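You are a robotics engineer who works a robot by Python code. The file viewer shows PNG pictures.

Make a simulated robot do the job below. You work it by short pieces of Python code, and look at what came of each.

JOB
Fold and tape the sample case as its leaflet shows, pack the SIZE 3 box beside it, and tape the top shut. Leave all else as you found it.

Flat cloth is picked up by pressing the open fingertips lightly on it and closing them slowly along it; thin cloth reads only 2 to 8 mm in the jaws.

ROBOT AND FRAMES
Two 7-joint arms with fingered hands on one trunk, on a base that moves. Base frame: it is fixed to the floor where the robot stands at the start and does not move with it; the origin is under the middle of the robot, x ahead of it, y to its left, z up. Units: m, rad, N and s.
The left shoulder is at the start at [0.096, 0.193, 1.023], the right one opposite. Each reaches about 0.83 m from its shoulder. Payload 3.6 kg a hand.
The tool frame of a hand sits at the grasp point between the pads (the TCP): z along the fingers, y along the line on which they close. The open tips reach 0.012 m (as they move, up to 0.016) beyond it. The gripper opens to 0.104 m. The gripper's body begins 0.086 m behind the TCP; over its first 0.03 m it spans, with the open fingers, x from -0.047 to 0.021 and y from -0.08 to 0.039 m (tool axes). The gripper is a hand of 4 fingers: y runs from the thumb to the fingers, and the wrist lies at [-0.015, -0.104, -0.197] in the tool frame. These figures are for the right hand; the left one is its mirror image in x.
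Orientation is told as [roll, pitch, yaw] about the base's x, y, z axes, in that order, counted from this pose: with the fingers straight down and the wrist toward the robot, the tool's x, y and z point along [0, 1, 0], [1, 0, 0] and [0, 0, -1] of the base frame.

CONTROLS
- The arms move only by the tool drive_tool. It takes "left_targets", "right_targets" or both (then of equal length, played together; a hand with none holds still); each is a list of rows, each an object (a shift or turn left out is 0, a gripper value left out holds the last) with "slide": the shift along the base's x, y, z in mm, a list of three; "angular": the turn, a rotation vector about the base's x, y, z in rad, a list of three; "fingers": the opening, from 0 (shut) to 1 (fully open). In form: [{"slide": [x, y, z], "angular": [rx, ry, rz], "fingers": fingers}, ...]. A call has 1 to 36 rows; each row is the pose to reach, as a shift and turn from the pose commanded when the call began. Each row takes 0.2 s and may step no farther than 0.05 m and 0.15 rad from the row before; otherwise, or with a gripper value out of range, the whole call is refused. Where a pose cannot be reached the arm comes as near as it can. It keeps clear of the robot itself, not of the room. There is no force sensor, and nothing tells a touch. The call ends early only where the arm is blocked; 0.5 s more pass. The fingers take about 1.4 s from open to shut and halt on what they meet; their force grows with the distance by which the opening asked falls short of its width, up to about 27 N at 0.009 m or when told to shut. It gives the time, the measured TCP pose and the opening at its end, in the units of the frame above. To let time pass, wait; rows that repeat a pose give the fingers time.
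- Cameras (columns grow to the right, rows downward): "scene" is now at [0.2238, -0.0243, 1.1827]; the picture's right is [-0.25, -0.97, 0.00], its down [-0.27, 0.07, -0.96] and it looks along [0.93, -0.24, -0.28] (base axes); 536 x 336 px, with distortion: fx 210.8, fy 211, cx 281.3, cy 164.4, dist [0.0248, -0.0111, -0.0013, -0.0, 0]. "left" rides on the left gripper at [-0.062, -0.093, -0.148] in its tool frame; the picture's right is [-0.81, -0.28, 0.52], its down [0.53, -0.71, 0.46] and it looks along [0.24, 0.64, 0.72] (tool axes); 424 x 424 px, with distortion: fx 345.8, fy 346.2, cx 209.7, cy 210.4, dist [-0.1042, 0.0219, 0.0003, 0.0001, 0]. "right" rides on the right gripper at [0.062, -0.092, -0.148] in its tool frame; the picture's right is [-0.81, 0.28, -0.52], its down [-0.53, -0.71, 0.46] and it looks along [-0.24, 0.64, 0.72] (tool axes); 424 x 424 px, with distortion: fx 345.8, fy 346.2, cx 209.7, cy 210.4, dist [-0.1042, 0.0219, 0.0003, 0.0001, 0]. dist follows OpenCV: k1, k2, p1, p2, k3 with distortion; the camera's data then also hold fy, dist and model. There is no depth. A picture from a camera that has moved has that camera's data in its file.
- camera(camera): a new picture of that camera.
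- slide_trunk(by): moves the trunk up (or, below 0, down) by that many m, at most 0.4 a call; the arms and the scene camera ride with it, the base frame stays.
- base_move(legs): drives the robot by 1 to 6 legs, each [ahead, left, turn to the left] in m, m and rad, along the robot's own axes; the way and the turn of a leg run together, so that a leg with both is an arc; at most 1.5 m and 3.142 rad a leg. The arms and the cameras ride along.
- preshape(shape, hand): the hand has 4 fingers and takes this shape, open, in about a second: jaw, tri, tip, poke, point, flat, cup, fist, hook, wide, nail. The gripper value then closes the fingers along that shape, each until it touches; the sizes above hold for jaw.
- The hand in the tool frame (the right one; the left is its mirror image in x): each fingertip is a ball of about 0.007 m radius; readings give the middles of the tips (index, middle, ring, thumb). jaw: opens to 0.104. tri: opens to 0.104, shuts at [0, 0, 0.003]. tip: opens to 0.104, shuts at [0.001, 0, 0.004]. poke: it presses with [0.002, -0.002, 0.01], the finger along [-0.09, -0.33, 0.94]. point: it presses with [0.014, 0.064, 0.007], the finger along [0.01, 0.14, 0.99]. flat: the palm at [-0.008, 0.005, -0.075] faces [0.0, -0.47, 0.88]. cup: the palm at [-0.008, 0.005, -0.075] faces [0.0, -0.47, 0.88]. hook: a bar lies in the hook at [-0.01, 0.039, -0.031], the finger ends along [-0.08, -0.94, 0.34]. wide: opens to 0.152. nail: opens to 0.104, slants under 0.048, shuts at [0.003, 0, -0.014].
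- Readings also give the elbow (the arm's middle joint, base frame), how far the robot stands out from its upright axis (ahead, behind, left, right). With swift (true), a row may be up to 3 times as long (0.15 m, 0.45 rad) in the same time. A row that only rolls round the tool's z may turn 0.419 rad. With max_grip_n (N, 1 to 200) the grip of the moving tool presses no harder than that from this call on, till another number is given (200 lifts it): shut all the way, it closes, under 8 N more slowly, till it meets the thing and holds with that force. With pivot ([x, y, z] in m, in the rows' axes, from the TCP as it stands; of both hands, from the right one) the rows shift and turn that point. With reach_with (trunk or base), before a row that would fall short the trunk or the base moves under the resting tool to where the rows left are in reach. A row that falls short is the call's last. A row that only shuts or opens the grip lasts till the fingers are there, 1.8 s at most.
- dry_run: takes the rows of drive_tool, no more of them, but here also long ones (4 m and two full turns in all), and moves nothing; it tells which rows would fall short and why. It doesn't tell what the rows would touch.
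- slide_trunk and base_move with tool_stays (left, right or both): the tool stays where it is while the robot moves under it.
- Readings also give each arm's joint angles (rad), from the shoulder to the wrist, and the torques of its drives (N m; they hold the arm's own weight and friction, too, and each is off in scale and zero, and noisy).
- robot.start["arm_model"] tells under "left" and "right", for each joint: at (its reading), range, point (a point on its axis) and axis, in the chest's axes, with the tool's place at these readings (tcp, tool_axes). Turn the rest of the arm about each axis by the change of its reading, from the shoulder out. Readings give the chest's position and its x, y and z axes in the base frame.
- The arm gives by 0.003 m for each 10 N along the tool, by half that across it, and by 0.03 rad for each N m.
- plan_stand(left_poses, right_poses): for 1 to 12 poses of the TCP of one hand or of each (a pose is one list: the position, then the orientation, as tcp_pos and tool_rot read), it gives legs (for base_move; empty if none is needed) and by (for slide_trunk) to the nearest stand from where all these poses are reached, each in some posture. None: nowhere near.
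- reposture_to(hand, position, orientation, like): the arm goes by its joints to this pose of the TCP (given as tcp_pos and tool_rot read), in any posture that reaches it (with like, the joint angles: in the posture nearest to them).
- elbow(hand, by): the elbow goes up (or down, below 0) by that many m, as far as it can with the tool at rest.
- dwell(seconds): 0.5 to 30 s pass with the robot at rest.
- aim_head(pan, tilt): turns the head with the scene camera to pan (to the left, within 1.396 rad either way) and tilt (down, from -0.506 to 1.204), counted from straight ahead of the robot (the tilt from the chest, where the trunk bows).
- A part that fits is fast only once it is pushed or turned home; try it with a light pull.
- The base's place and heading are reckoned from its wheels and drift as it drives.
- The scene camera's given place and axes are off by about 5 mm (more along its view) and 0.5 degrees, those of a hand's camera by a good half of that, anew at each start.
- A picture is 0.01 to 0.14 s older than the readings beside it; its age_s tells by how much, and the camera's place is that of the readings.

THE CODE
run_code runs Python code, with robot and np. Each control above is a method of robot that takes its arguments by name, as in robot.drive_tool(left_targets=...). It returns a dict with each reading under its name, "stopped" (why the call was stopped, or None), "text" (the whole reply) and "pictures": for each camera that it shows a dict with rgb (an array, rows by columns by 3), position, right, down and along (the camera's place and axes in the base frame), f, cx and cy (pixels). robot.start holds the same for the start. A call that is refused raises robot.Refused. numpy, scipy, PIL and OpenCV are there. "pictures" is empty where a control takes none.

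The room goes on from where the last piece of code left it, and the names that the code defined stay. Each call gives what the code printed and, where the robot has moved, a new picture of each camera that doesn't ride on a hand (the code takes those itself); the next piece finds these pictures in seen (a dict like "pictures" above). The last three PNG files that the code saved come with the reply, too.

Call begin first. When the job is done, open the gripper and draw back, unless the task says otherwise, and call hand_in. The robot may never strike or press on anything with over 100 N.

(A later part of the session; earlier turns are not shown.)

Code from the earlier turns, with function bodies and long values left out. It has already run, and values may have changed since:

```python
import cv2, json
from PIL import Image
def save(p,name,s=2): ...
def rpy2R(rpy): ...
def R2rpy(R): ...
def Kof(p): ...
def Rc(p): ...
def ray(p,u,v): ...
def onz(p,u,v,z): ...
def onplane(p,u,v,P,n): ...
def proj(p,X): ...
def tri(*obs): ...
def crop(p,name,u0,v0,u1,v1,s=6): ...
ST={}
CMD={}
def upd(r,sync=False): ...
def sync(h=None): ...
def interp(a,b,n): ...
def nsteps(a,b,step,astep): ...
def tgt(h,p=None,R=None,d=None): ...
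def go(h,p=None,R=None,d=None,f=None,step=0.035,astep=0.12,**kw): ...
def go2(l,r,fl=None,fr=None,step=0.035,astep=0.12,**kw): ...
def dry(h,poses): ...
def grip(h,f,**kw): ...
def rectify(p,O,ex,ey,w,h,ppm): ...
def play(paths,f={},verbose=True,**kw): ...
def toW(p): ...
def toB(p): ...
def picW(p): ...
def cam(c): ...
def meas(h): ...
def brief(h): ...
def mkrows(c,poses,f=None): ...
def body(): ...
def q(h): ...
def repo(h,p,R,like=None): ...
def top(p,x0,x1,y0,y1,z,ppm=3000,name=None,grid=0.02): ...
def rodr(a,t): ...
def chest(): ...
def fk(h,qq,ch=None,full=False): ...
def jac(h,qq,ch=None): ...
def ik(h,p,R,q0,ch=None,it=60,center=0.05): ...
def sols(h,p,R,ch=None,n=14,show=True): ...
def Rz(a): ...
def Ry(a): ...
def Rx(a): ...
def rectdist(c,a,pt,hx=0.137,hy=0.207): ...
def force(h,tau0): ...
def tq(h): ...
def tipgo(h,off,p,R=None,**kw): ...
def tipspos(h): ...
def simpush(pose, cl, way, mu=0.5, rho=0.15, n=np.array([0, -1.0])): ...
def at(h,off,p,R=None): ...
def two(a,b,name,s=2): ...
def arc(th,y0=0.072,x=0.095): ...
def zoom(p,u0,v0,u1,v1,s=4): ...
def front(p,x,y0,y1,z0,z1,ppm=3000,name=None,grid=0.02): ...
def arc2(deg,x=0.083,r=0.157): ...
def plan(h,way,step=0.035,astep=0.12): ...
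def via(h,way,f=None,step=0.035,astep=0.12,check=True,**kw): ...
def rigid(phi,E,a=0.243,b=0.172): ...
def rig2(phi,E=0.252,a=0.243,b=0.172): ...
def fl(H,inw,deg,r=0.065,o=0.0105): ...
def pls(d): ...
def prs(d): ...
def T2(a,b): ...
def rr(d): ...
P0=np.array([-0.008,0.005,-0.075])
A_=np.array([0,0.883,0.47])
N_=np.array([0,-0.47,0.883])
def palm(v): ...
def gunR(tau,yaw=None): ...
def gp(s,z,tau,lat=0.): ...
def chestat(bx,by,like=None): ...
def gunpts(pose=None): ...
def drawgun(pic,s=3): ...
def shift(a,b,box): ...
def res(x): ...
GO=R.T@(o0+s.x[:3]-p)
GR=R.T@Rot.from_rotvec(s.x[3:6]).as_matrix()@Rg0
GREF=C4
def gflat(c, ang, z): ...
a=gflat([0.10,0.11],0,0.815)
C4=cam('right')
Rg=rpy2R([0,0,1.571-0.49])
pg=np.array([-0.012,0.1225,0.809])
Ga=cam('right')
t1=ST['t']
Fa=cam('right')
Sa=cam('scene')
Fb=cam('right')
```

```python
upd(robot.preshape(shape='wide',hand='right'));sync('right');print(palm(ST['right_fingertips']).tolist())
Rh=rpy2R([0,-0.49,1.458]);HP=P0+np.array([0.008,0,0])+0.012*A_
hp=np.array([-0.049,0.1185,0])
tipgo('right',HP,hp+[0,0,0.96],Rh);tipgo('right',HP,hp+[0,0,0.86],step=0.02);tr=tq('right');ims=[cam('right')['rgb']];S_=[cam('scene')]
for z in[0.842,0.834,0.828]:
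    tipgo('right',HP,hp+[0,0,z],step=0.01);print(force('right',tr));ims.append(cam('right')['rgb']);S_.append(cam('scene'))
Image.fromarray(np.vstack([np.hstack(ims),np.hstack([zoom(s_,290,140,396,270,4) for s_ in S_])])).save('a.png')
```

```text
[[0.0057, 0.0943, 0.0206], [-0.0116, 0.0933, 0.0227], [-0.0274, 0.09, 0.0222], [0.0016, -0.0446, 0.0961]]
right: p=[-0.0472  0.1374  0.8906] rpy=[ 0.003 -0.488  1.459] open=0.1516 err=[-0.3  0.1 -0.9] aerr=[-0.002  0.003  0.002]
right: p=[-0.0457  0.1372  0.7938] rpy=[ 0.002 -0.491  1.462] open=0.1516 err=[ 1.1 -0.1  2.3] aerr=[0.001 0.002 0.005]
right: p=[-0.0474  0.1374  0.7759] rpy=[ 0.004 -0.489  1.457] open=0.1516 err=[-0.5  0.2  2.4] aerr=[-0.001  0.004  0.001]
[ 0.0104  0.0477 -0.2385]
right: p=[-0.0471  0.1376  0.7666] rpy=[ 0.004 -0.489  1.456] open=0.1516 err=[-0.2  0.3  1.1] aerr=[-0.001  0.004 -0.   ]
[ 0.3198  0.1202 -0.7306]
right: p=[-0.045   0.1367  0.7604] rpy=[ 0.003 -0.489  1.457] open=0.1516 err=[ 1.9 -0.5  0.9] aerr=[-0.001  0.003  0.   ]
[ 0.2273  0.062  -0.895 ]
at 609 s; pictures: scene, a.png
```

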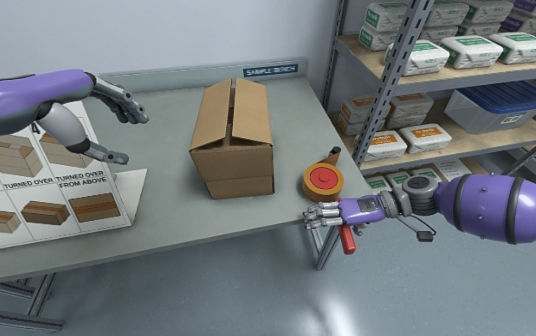

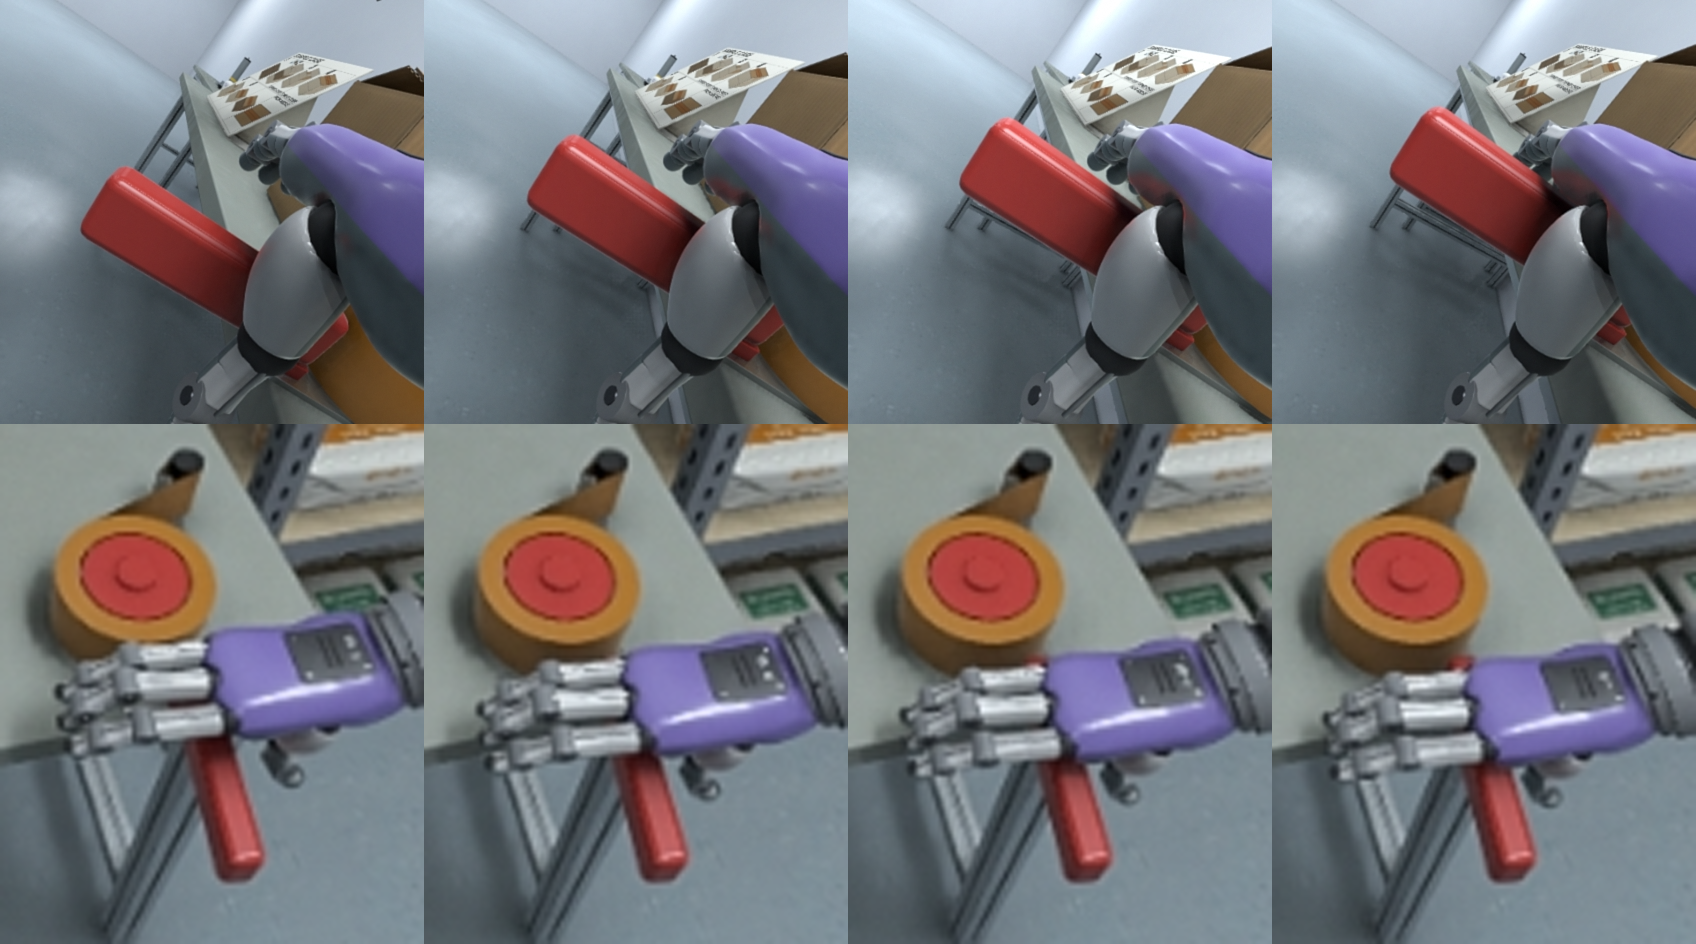

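```python
hp=np.array([-0.054,0.120,0]);tipgo('right',HP,hp+[0,0,0.825],step=0.005);print(force('right',tr))
Fa=cam('right');Sa=cam('scene')
r=upd(robot.preshape(shape='fist',hand='right'));print(r['stopped'],palm(ST['right_fingertips']).tolist(),brief('right'))
upd(robot.dwell(seconds=1));print(palm(ST['right_fingertips']).tolist(),force('right',tr))
Fb=cam('right');Sb=cam('scene')
Image.fromarray(np.vstack([np.hstack([cv2.resize(x['rgb'],(636,636)) for x in(Fa,Fb)]),np.hstack([zoom(s_,290,140,396,270,6) for s_ in(Sa,Sb)])])).save('a.png')
```

```text
right: p=[-0.0511  0.1374  0.7576] rpy=[ 0.003 -0.489  1.457] open=0.1516 err=[ 0.8 -1.3  1.1] aerr=[-0.001  0.003  0.   ]
[ 0.3413  0.9011 -1.6894]
None [[0.0053, 0.0006, 0.0255], [-0.0083, -0.0008, 0.0262], [-0.0247, -0.0059, 0.0204], [0.0202, 0.0393, 0.0422]] right: p=[-0.0512  0.1371  0.7579] rpy=[ 0.003 -0.487  1.46 ] open=0.0 err=[ 0.7 -1.6  1.4] aerr=[-0.003  0.003  0.003]
[[0.005, -0.002, 0.0203], [-0.0091, -0.0023, 0.0212], [-0.0247, -0.0076, 0.0185], [0.019, 0.0369, 0.0423]] [ 0.581  -0.0951  2.0569]
at 612 s; pictures: scene, a.png
```

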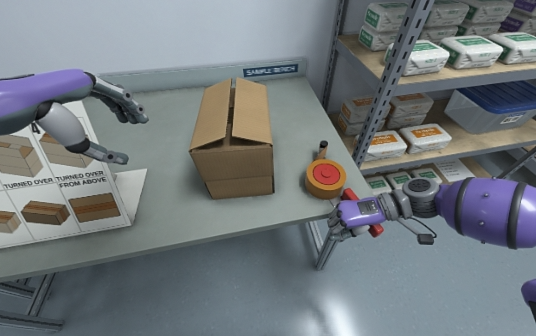

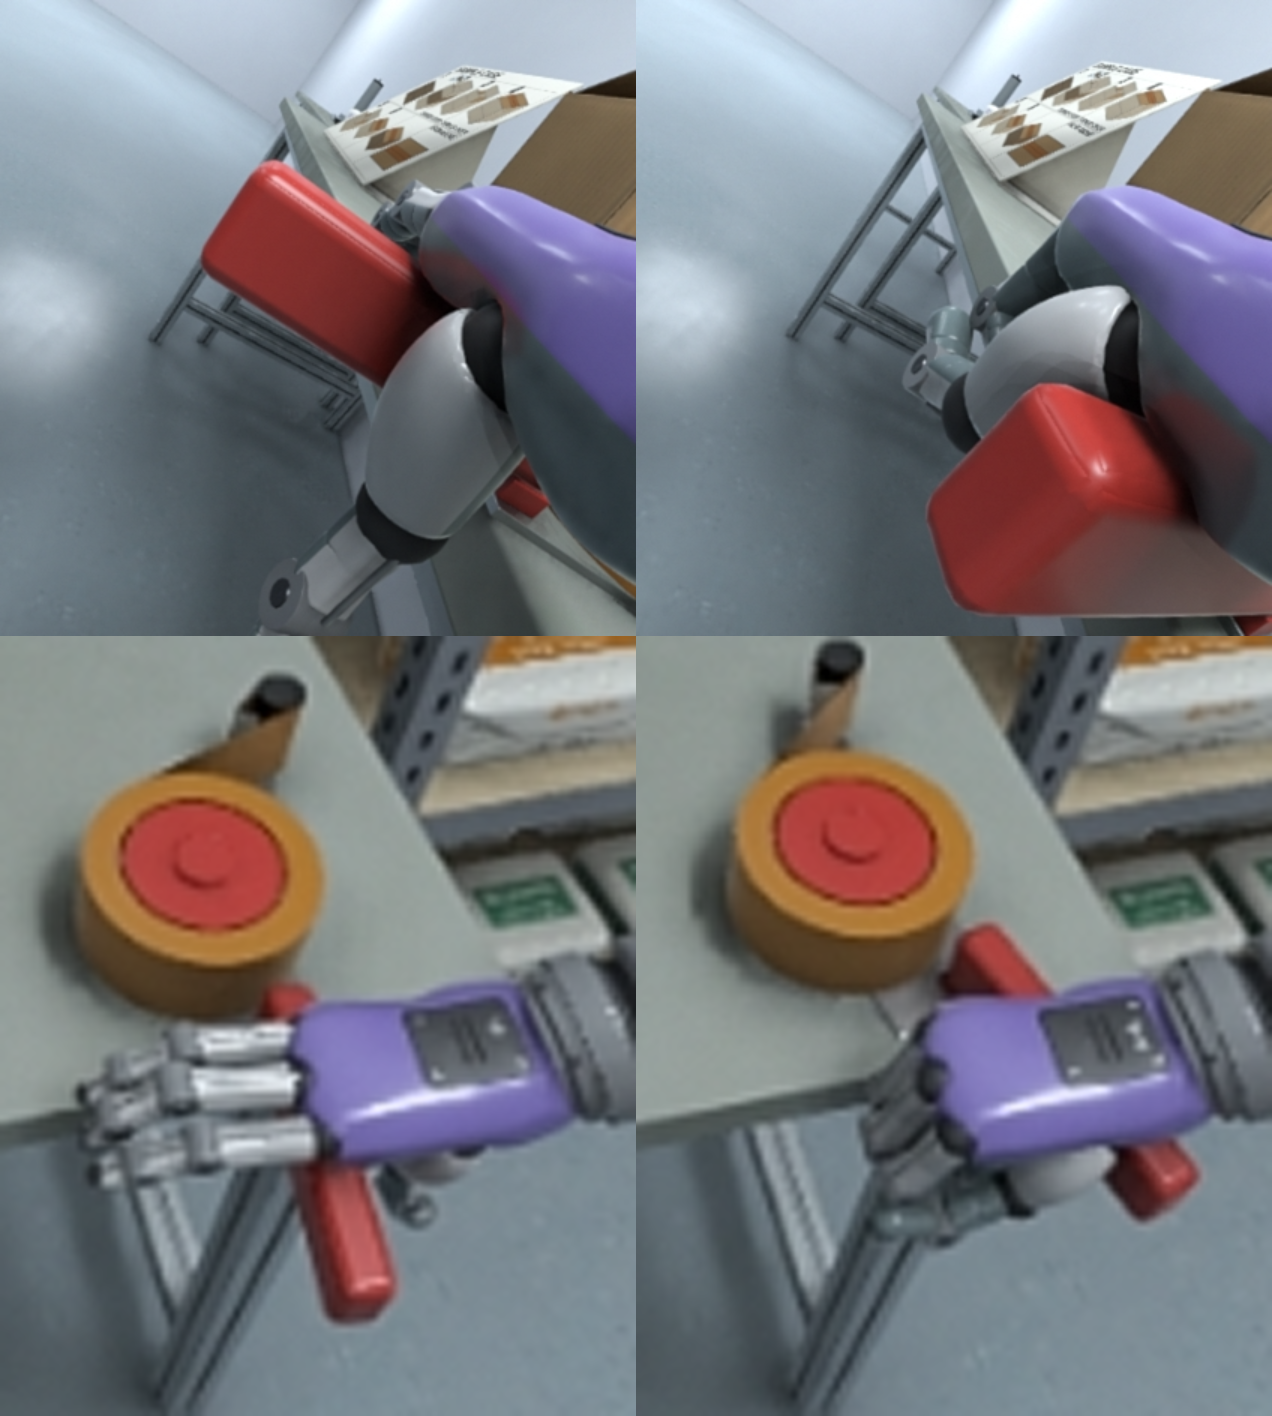

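```python
go('right',d=[0,0.005,0.13],step=0.015)
upd(robot.preshape(shape='jaw',hand='right'))
via('right',[([-0.02,0.08,0.91],[0,0,1.57])])
Ga=cam('right');top(Ga,-0.14,0.24,-0.03,0.23,0.823,2500,'a.png');
```

```text
right: p=[-0.0519  0.1428  0.888 ] rpy=[ 0.004 -0.488  1.456] open=0.0 err=[-0.1 -1.   1.5] aerr=[-0.002  0.004 -0.   ]
right: p=[-0.0195  0.0805  0.9118] rpy=[0.005 0.001 1.566] open=0.0985 err=[0.5 0.5 1.8] aerr=[-0.001  0.005 -0.004]
at 618 s; pictures: scene, a.png
```

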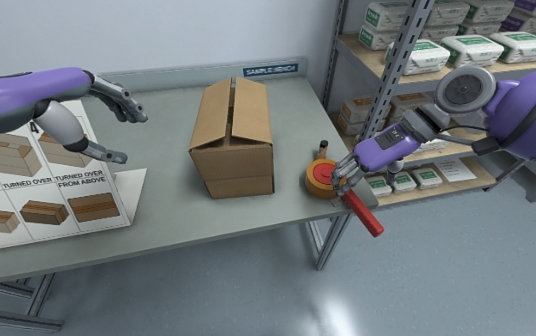

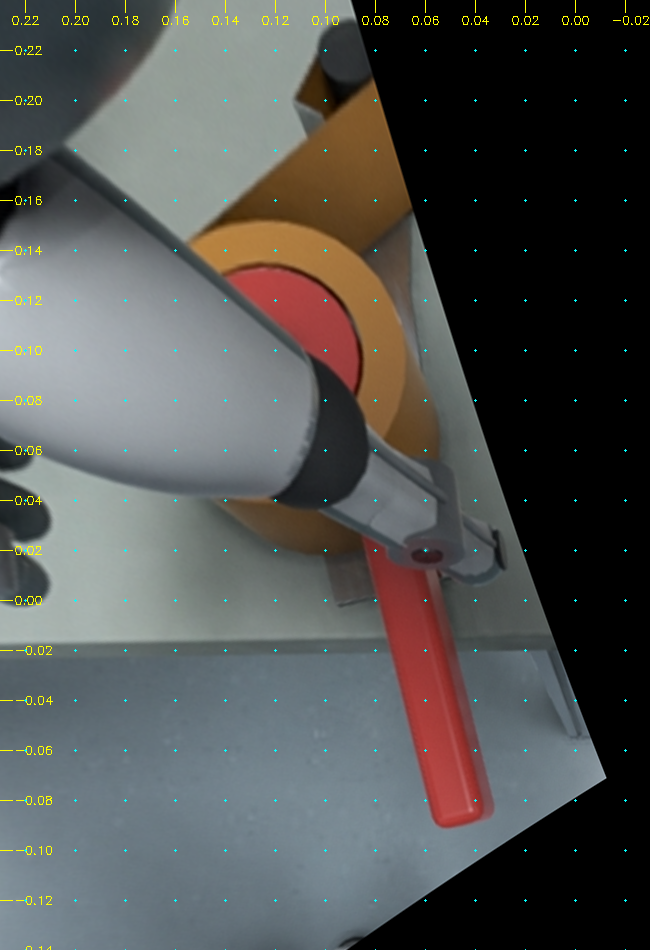

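```python
def slide_gun(p0,a0,p1,a1):
    Rg=rpy2R([0,0,1.571+a0]);pg=np.array([p0[0],p0[1],0.809])
    via('right',[(pg+[0,0,0.05],Rg)],f=0.45,verbose=False)
    go('right',p=pg,step=0.012,verbose=False);grip('right',0,max_grip_n=15,verbose=False);upd(robot.dwell(seconds=1));print(ST['right_fingertips'])
    via('right',[([p1[0],p1[1],0.8095],[0,0,1.571+a1])],step=0.008,astep=0.04)
    grip('right',0.5,verbose=False);go('right',d=[0,-0.005,0.09],verbose=False)
    Ga=cam('right');top(Ga,p1[0]-0.11,p1[0]+0.25,p1[1]-0.12,p1[1]+0.12,0.823,2500,'a.png');return Ga
Ga=slide_gun([-0.01,0.0655],0.24,[-0.034,0.12],0.08)
```

```text
[[0.0065, 0.0135, 0.004], [-0.0117, 0.0146, 0.0041], [-0.0281, 0.0142, -0.0001], [-0.0004, -0.0179, 0.0032]]
right: p=[-0.0331  0.1183  0.8114] rpy=[0.005 0.001 1.649] open=0.0168 err=[ 0.9 -1.7  1.9] aerr=[-0.001  0.005 -0.002]
at 629 s; pictures: scene, a.png
```

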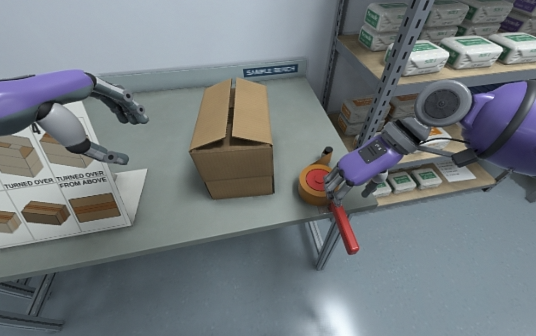

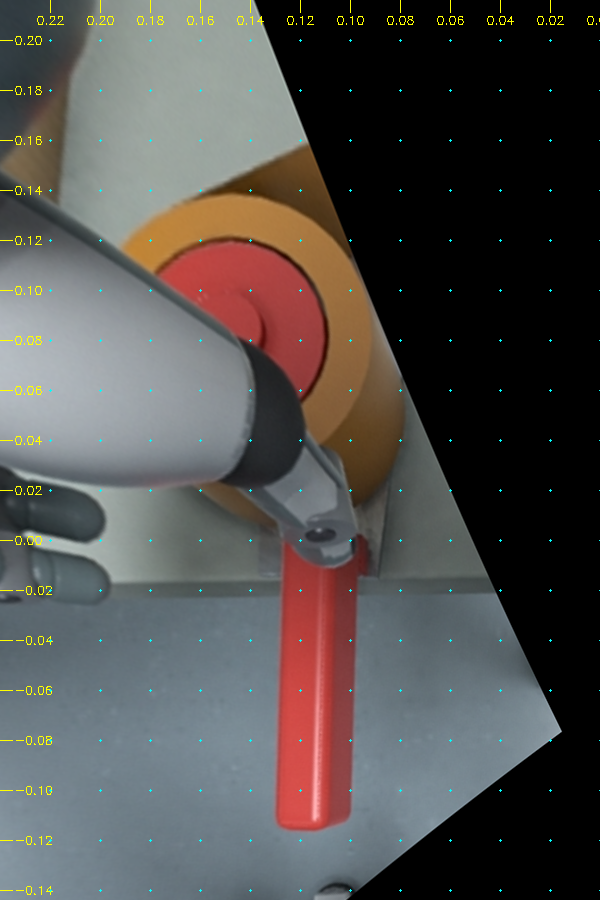

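```python
HC=np.array([0,0.0,-0.055]);Rh=rpy2R([0,-0.1,1.551]);hp=np.array([-0.048,0.1175,0])
upd(robot.preshape(shape='wide',hand='right'))
tipgo('right',HC,hp+[0,0,0.90],Rh,f=0.8);tipgo('right',HC,hp+[0,0,0.83],step=0.015);tr=tq('right');ims=[];S_=[]
for z in[0.816,0.810]:
    tipgo('right',HC,hp+[0,0,z],step=0.01);print(force('right',tr))
ims.append(cam('right')['rgb']);S_.append(cam('scene'))
for f in[0.4,0.15,0]:
    grip('right',f,max_grip_n=200,verbose=False);upd(robot.dwell(seconds=1));print(ST['right_opening'],ST['right_fingertips'],force('right',tr))
    ims.append(cam('right')['rgb']);S_.append(cam('scene'))
Image.fromarray(np.vstack([np.hstack(ims),np.hstack([zoom(s_,290,140,396,270,4) for s_ in S_])])).save('a.png')
```

```text
right: p=[-0.0473  0.1202  0.8475] rpy=[ 0.002 -0.095  1.551] open=0.1274 err=[ 0.6 -2.8  2.2] aerr=[-0.005  0.002  0.   ]
right: p=[-0.0481  0.1217  0.7783] rpy=[ 0.002 -0.095  1.552] open=0.1201 err=[-0.2 -1.3  3. ] aerr=[-0.005  0.002  0.001]
right: p=[-0.0464  0.1216  0.7642] rpy=[ 0.002 -0.095  1.552] open=0.1201 err=[ 1.5 -1.4  2.9] aerr=[-0.005  0.002  0.001]
[-0.4221 -0.7999  1.0404]
right: p=[-0.0476  0.1215  0.7579] rpy=[ 0.002 -0.095  1.551] open=0.1201 err=[ 0.3 -1.5  2.6] aerr=[-0.005  0.002  0.   ]
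[-0.361  -1.3501  0.8247]
0.0613 [[0.006, 0.0371, 0.0037], [-0.0116, 0.0377, 0.0049], [-0.0267, 0.0381, -0.0004], [-0.0003, -0.039, 0.0033]] [ 0.06   -0.2126 -0.3806]
0.022 [[0.006, 0.0181, 0.0043], [-0.0104, 0.0185, 0.0034], [-0.027, 0.0189, 0.0002], [0.0004, -0.0197, 0.0036]] [ 0.1257  0.0238 -0.959 ]
0.0 [[0.0065, 0.0035, 0.0046], [-0.0099, 0.0035, 0.002], [-0.0269, 0.0006, -0.0005], [-0.0009, -0.0011, 0.0013]] [ 0.0453 -0.9485 -1.4202]
at 641 s; pictures: scene, a.png
```

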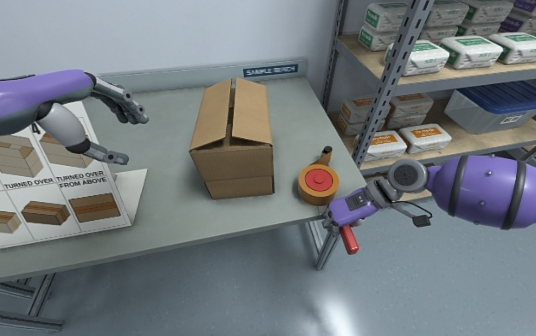

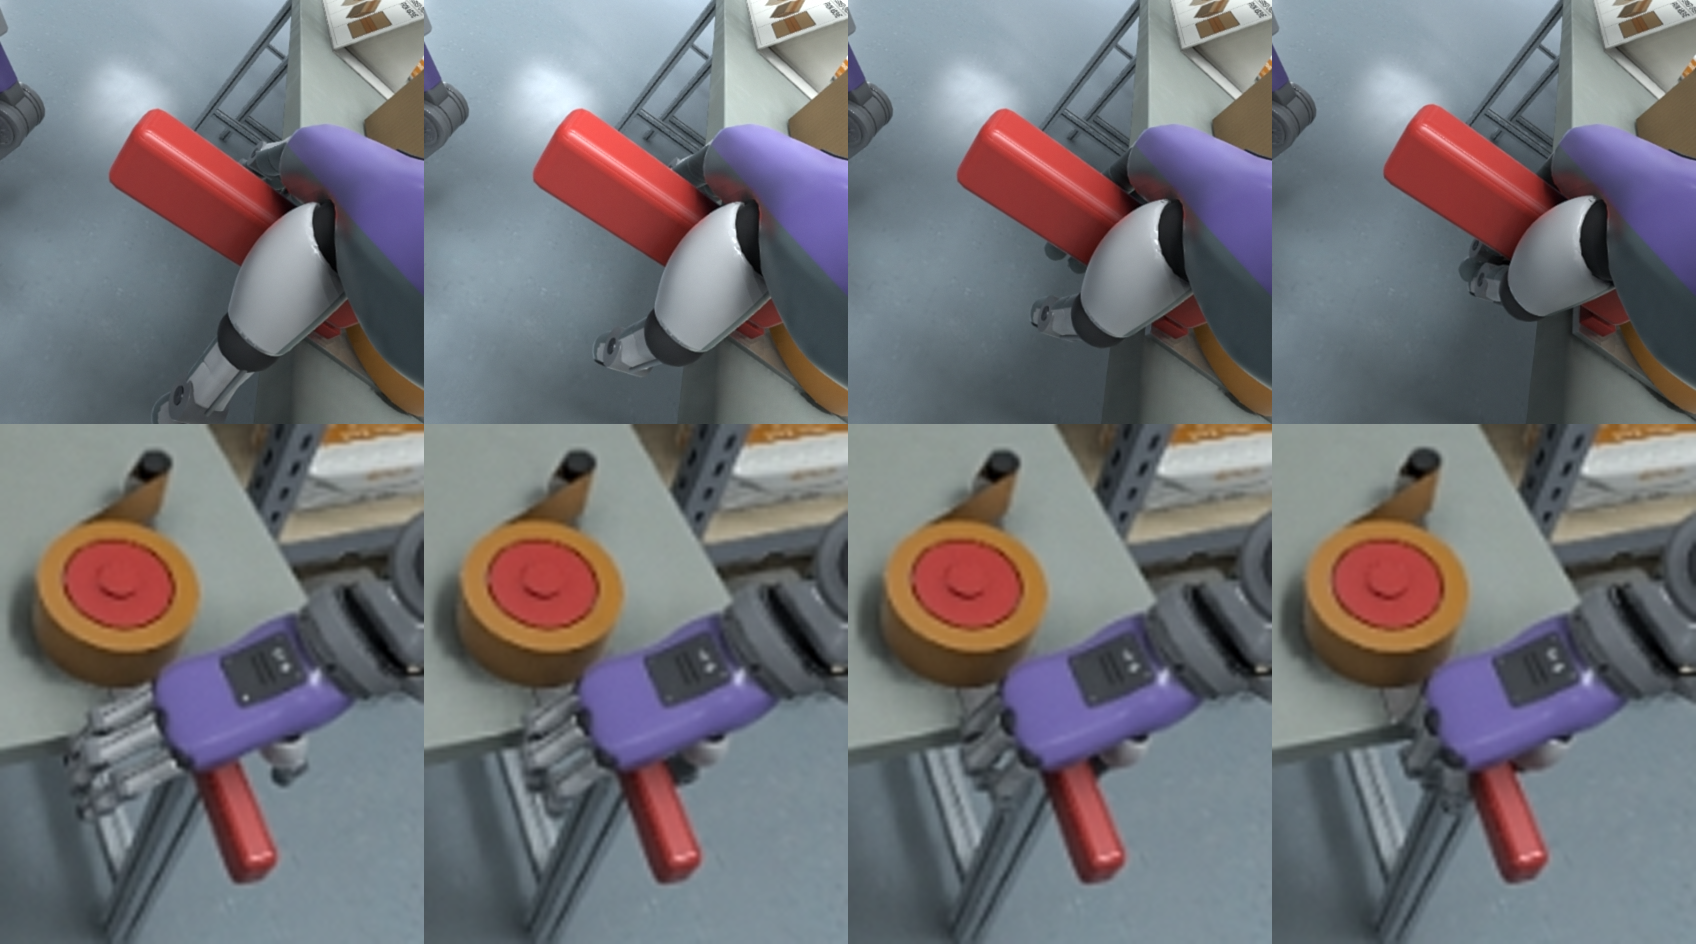

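```python
ims=[];S_=[]
for k in range(3):
    go('right',d=[0,0,0.012],step=0.004,verbose=False);print(ST['right_opening'],ST['right_fingertips'],force('right',tr))
    ims.append(cam('right')['rgb']);S_.append(cam('scene'))
Image.fromarray(np.vstack([np.hstack(ims),np.hstack([zoom(s_,290,140,396,270,4) for s_ in S_])])).save('a.png')
```

```text
0.0 [[0.0057, 0.0037, 0.0039], [-0.0099, 0.0035, 0.002], [-0.0269, 0.0006, -0.0005], [-0.0009, -0.0011, 0.0013]] [ 0.9697  0.0605 -2.9832]
0.0 [[0.0057, 0.0015, 0.0039], [-0.0099, 0.0035, 0.002], [-0.0269, 0.0006, -0.0005], [-0.0009, -0.0011, 0.0013]] [ 0.2789 -0.1322 -2.546 ]
0.0 [[0.0057, 0.0015, 0.0039], [-0.0099, 0.0035, 0.002], [-0.0269, 0.0006, -0.0005], [-0.0015, -0.0021, 0.0013]] [-0.5294 -0.5561 -2.3431]
at 645 s; pictures: scene, a.png
```

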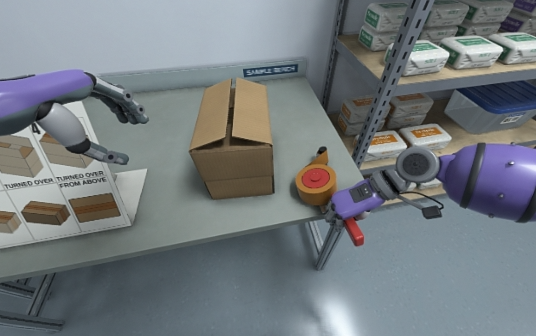

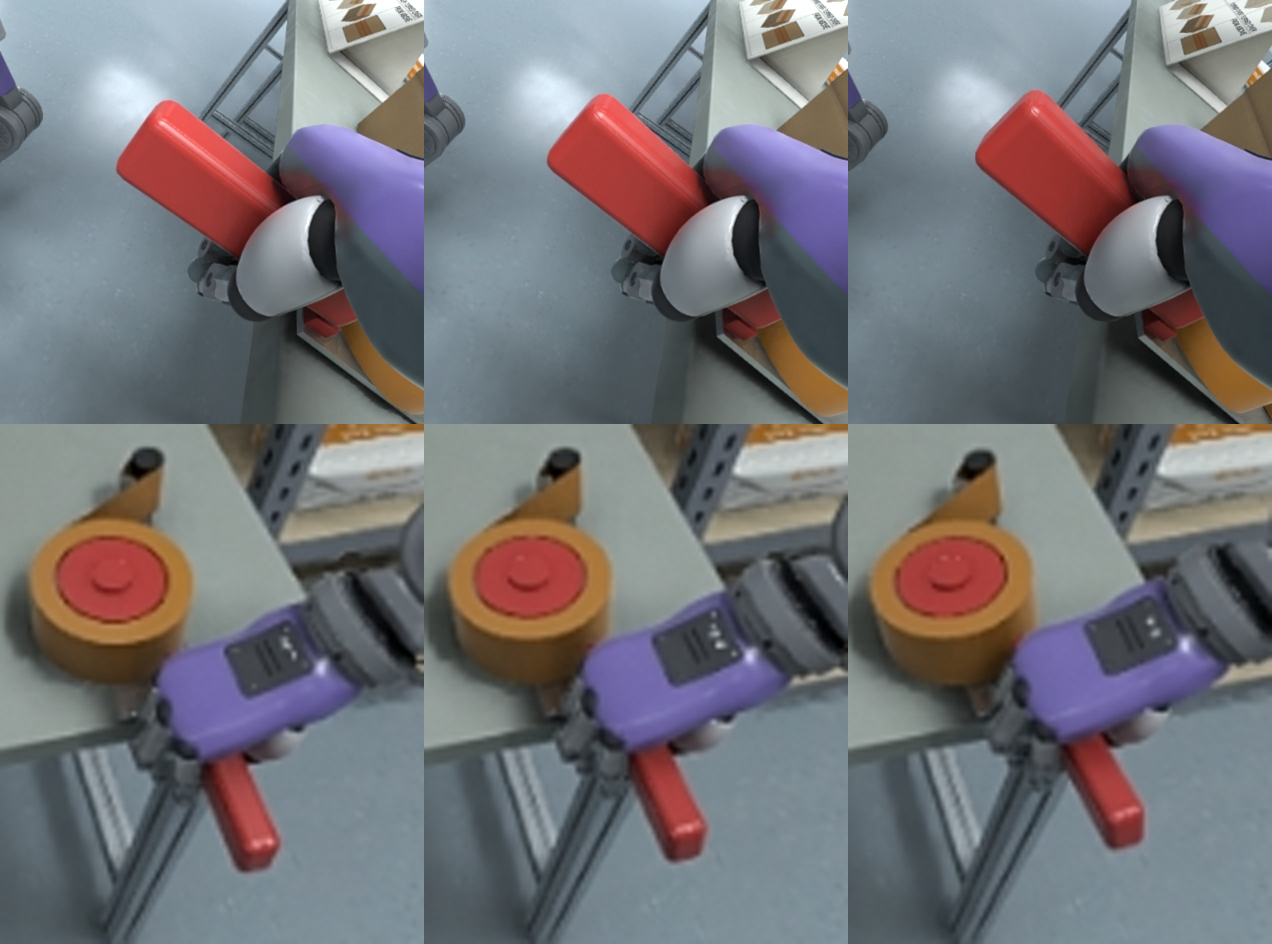

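```python
go('right',d=[0,0,-0.036],step=0.005)
grip('right',0.7,verbose=False);go('right',d=[0,0,0.075],step=0.02)
via('right',[([-0.03,0.11,0.90],[0,0,1.57])])
Ga=cam('right');top(Ga,-0.14,0.22,0.0,0.24,0.823,2500,'a.png')
HP=P0+np.array([0.008,0,0])+0.027*A_
for yaw in(1.57,1.4):
    sols('right',*at('right',HP,[-0.048,0.13,0.809],[0,1.08,yaw]));print()
q('right')
```

```text
right: p=[-0.0467  0.1228  0.7579] rpy=[ 0.002 -0.098  1.55 ] open=0.0 err=[ 1.2 -0.1  2.6] aerr=[-0.002  0.002 -0.001]
right: p=[-0.0483  0.1218  0.8302] rpy=[ 0.003 -0.094  1.548] open=0.106 err=[-0.4 -1.2 -0.1] aerr=[-0.006  0.003 -0.003]
right: p=[-0.0278  0.1094  0.9018] rpy=[0.005 0.003 1.568] open=0.106 err=[ 2.2 -0.6  1.8] aerr=[-0.003  0.005 -0.002]
[ 1.77  0.8  -1.88  2.05  1.05 -1.65 -0.18] 0.35 elbow [-0.11 -0.07  1.1 ]
[ 0.52 -0.3   0.02  2.05 -0.8  -1.95 -1.94] 0.06 elbow [-0.3   0.22  0.88]
[ 0.53 -0.35  0.06  2.05  2.3   1.91  1.16] 0.05 elbow [-0.3   0.24  0.88]

[ 1.71  0.81 -1.8   2.02  1.1  -1.69 -0.07] 0.31 elbow [-0.12 -0.07  1.09]
[ 0.56 -0.34  0.07  2.02 -0.86 -1.97 -1.83] 0.03 elbow [-0.29  0.23  0.88]
[ 0.56 -0.37  0.1   2.02  2.25  1.95  1.28] 0.03 elbow [-0.29  0.24  0.89]

right [1.381, 1.319, -1.068, 2.073, 1.883, -1.11, -0.979] [8.81, 6.92, 6.43, 1.19, 0.31, 0.38, 0.08]
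at 652 s; pictures: scene, a.png
```

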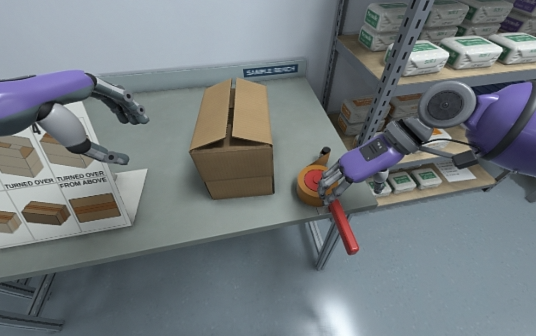

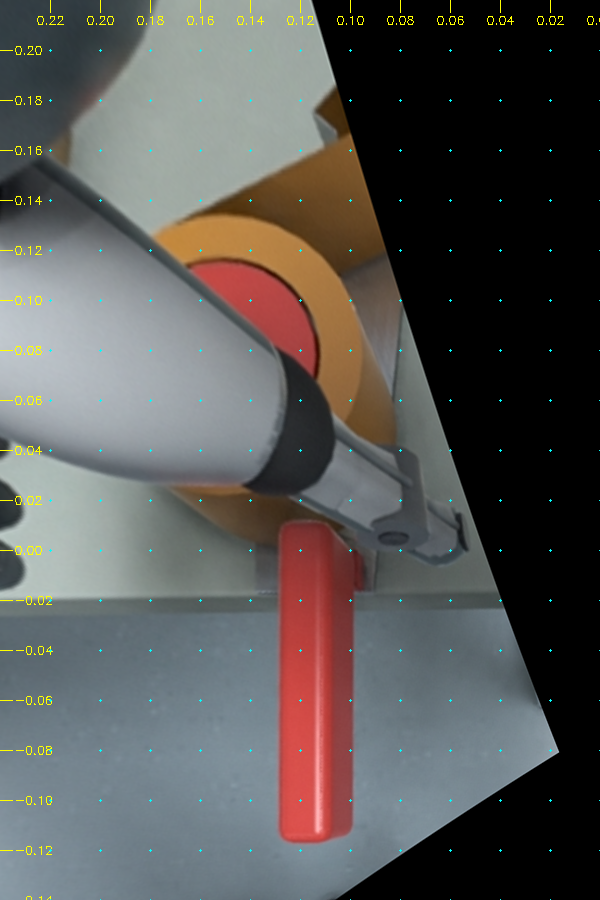

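```python
import time
print(P0,A_,N_)
s=cam('scene'); save(s,'s.png')
```

```text
[-0.008  0.005 -0.075] [0.    0.883 0.47 ] [ 0.    -0.47   0.883]
at 652 s; pictures: s.png
```

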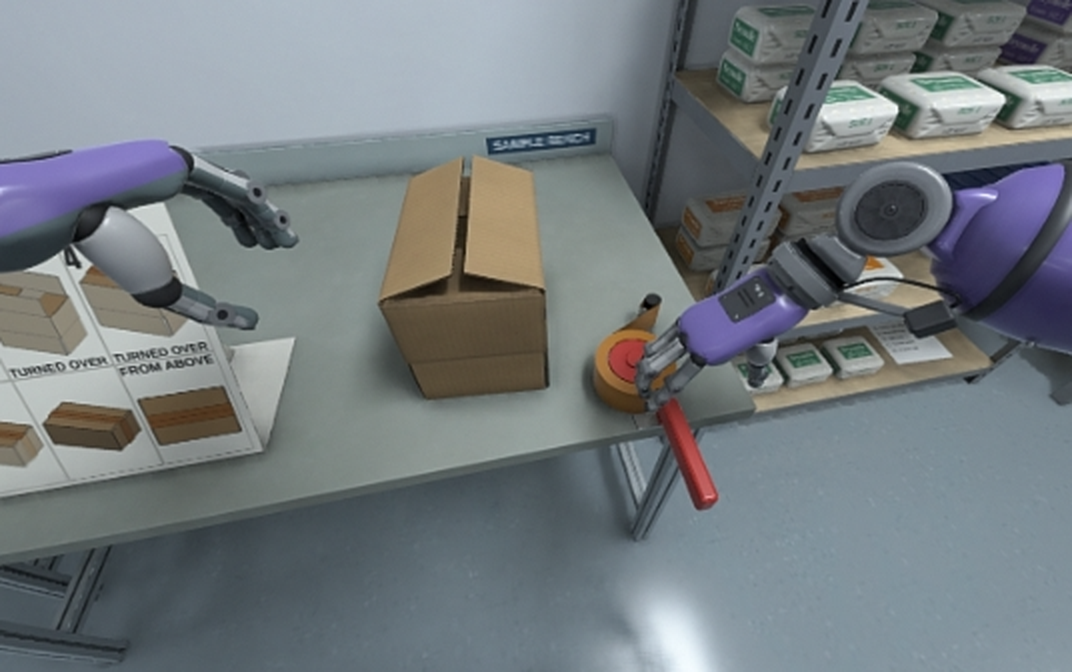

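```python
go('right',d=[-0.02,0.0,0.04])
upd(robot.preshape(shape='hook',hand='right'),True)
print(ST['right_fingertips'],ST['right_opening']); print(palm(ST['right_fingertips']))
HP=P0+[0.008,0,0]+0.027*A_
for yaw in(1.40,1.57):
    p,R=at('right',HP,[-0.050,0.185,0.809],[0,1.08,yaw]);print(yaw,p,R@N_,R[:,0]);sols('right',p,R)
body()
```

```text
right: p=[-0.0486  0.1097  0.9424] rpy=[-0.     0.003  1.568] open=0.106 err=[ 1.4 -0.3  2.4] aerr=[-0.003  0.    -0.002]
[[0.0084, 0.0352, -0.0149], [-0.0095, 0.0401, -0.007], [-0.0292, 0.0317, -0.0154], [0.0485, 0.0493, -0.0431]] 0.0401
[[ 0.0084  0.0549  0.0389]
 [-0.0095  0.063   0.0435]
 [-0.0292  0.0516  0.0401]
 [ 0.0485  0.0541  0.0073]]
1.4 [-0.0617  0.1174  0.8051] [-0.17   -0.9857 -0.0017] [-0.9854  0.17    0.    ]
[ 1.8   0.62 -1.91  1.98  1.2  -1.66  0.07] 0.35 elbow [-0.08 -0.03  1.1 ]
[ 0.53 -0.4  -0.06  1.98  2.22  2.    1.43] 0.0 elbow [-0.3   0.25  0.89]
[ 2.03  0.52 -2.19  1.98 -1.81  1.44 -3.  ] 0.0 elbow [-0.06 -0.    1.15]
[ 0.53 -0.39 -0.07  1.98 -0.91 -2.01 -1.71] 0.0 elbow [-0.3   0.25  0.89]
1.57 [-0.0501  0.1165  0.8051] [-0.0008 -1.0003 -0.0017] [-1.      0.0008  0.    ]
[ 1.79  0.62 -1.9   2.01  1.12 -1.67 -0.06] 0.33 elbow [-0.08 -0.03  1.09]
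[ 0.5  -0.35 -0.12  2.01 -0.86 -1.98 -1.81] 0.02 elbow [-0.3   0.24  0.88]
[ 0.5  -0.38 -0.1   2.01  2.25  1.96  1.3 ] 0.02 elbow [-0.3   0.25  0.89]
base [-0.408   0.3227] 0.007 chest [-0.3579  0.3232  1.1838] bow 0.48 travel [-0.407, 0.129] elbows [-0.2271  0.793   1.0833] [-0.2646 -0.1687  1.1405]
at 654 s; pictures: scene
```

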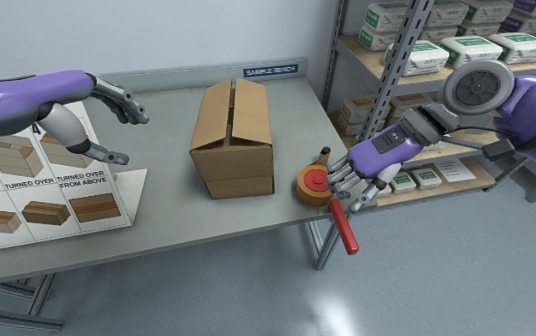

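```python
p,R=at('right',HP,[-0.053,0.20,0.93],[0,1.08,1.45])
repo('right',p,R,like=[1.8,0.62,-1.91,1.98,1.2,-1.66,0.07]);print(q('right'))
via('right',[at('right',HP,[-0.053,0.20,0.85],R)],step=0.02)
print(tipspos('right'))
s=cam('scene');r_=cam('right');Image.fromarray(np.hstack([zoom(s,230,110,430,310,4),cv2.resize(r_['rgb'],(800,800))])).save('a.png')
```

```text
None right: p=[-0.0598  0.131   0.9267] rpy=[-0.005  1.084  1.447] open=0.0401 err=[ 1.5 -0.9  0.6] aerr=[-0.004 -0.002  0.001]
right [1.979, 0.641, -1.707, 2.155, 1.457, -1.89, 0.091] [11.75, 0.81, 6.32, 0.72, -0.11, -0.23, -0.11]
None
right: p=[-0.06    0.134   0.8462] rpy=[0.004 1.08  1.456] open=0.0401 err=[1.2 2.1 0.1] aerr=[0.    0.002 0.002]
[[-0.0638  0.1658  0.8248]
 [-0.0464  0.1587  0.8185]
 [-0.0285  0.1583  0.8265]
 [-0.1015  0.199   0.8227]]
at 657 s; pictures: scene, a.png
```

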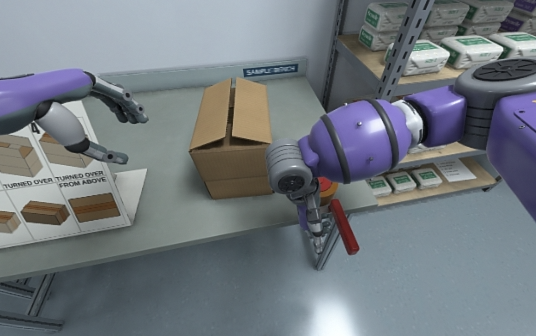

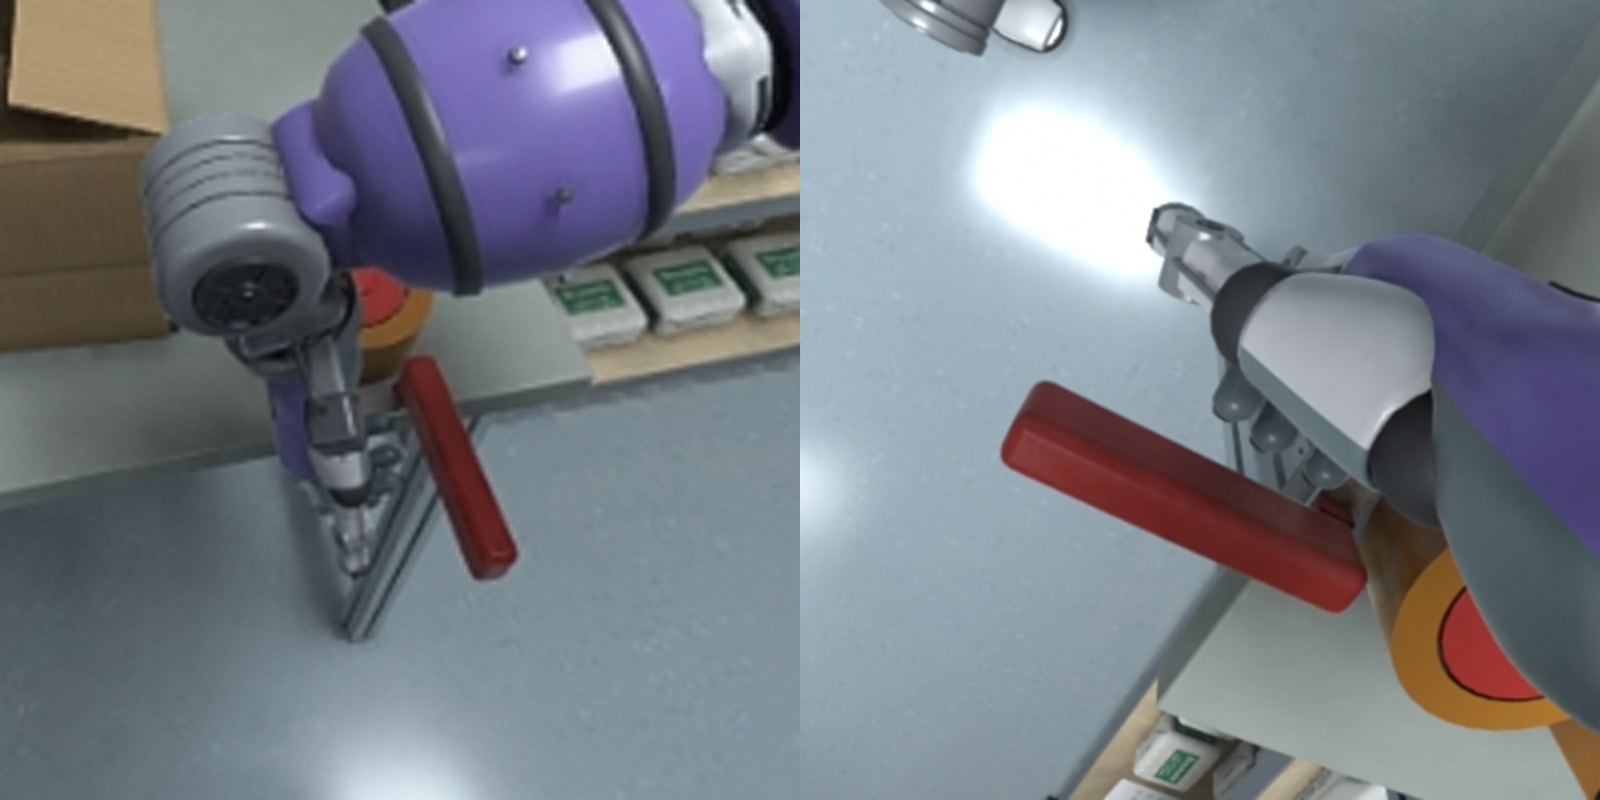

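```python
def drawbox(pic,c0,c1,s=2,im=None,col=(255,255,0),Rb=np.eye(3),o=np.zeros(3)):
    if im is None: im=cv2.resize(pic['rgb'],None,fx=s,fy=s,interpolation=cv2.INTER_CUBIC)
    V=np.array([[x,y,z] for x in(c0[0],c1[0]) for y in(c0[1],c1[1]) for z in(c0[2],c1[2])])@Rb.T+o
    for i in range(8):
        for b in(1,2,4):
            if not i&b:
                X=np.linspace(V[i],V[i|b],8)
                if ((X-pic['position'])@pic['along']).min()<0.02: continue
                uv=(proj(pic,X)+0.5)*s-0.5;cv2.polylines(im,[np.round(uv*16).astype(np.int32)],False,col,1,cv2.LINE_AA,4)
    return im
a=drawbox(r_,[-0.116,0.109,0.794],[0.011,0.129,0.824])
via('right',[at('right',HP,[-0.053,0.195,0.805],R)],step=0.012)
r2=cam('right');b=drawbox(r2,[-0.116,0.109,0.794],[0.011,0.129,0.824])
Image.fromarray(np.hstack([a,b])).save('a.png');print(tipspos('right'))
```

```text
right: p=[-0.0621  0.1274  0.8017] rpy=[0.002 1.082 1.454] open=0.0401 err=[-0.8  0.5  0.6] aerr=[-0.002  0.001  0.002]
[[-0.0659  0.1591  0.7803]
 [-0.0484  0.152   0.774 ]
 [-0.0305  0.1517  0.782 ]
 [-0.1035  0.1924  0.7781]]
at 658 s; pictures: scene, a.png
```

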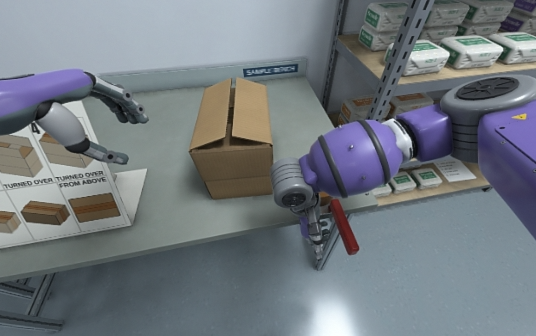

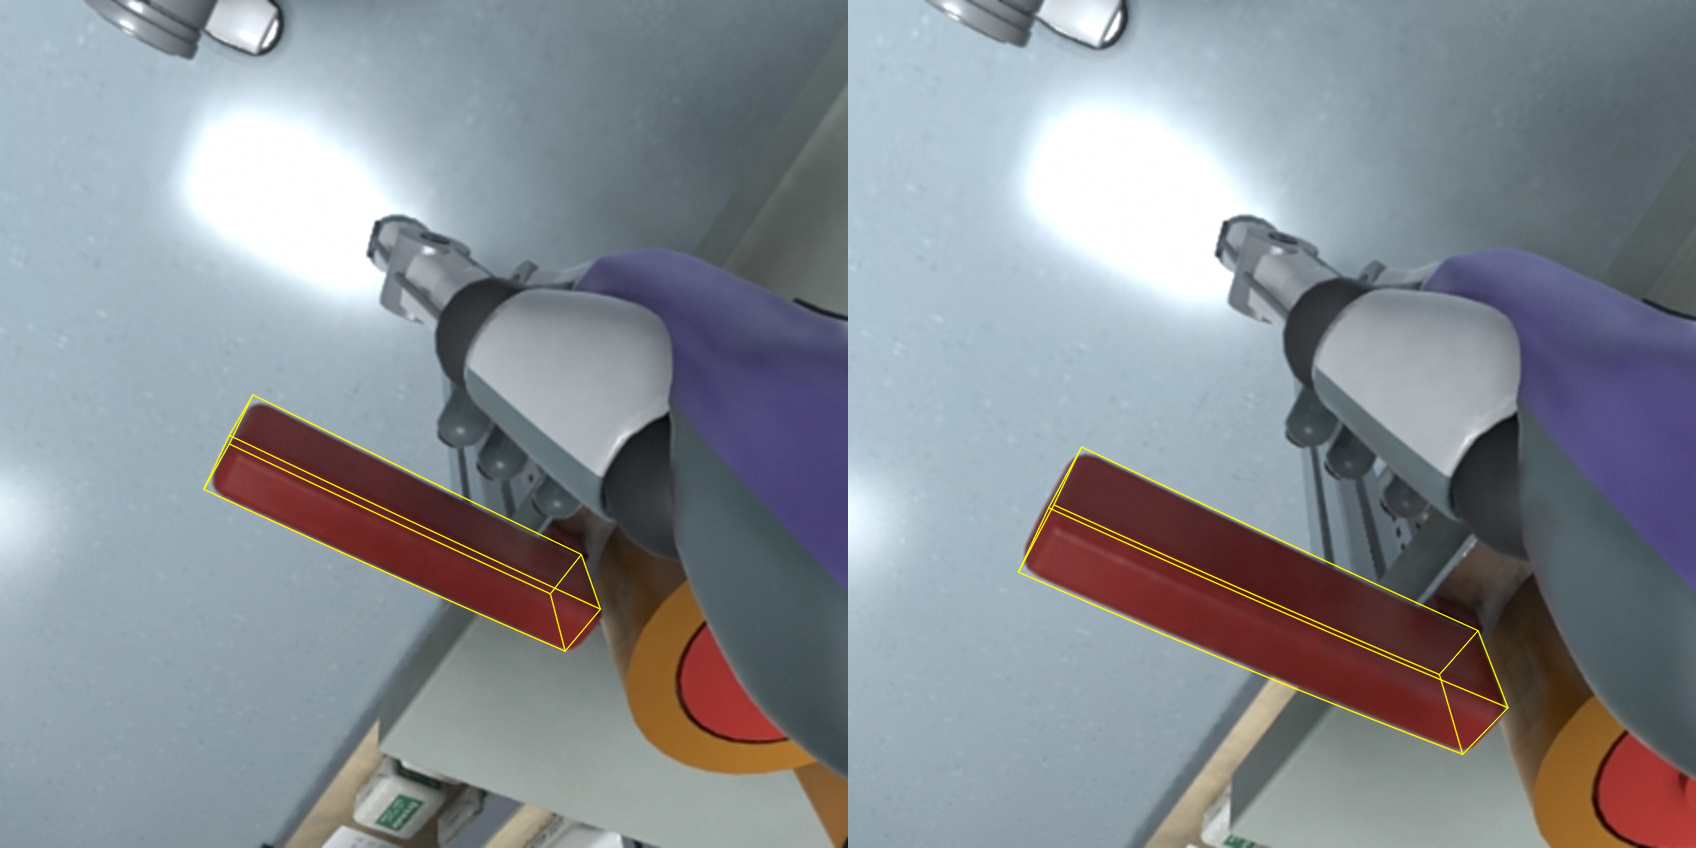

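```python
ims=[]
for y in(0.160,0.146):
    via('right',[at('right',HP,[-0.052,y,0.805],R)],step=0.008)
    r2=cam('right');ims.append(drawbox(r2,[-0.116,0.109,0.794],[0.011,0.129,0.824]))
Image.fromarray(np.hstack(ims)).save('a.png');print(tipspos('right'))
s=cam('scene');Image.fromarray(zoom(s,260,150,400,290,6)).save('b.png')
```

```text
right: p=[-0.0606  0.0932  0.801 ] rpy=[0.003 1.079 1.454] open=0.0401 err=[-0.3  1.3 -0.1] aerr=[0.001 0.001 0.001]
right: p=[-0.0599  0.078   0.8017] rpy=[0.003 1.079 1.455] open=0.0401 err=[0.4 0.1 0.6] aerr=[0.001 0.001 0.002]
[[-0.0637  0.1098  0.7804]
 [-0.0462  0.1027  0.7741]
 [-0.0283  0.1023  0.7821]
 [-0.1013  0.1431  0.7783]]
at 661 s; pictures: scene, a.png, b.png
```

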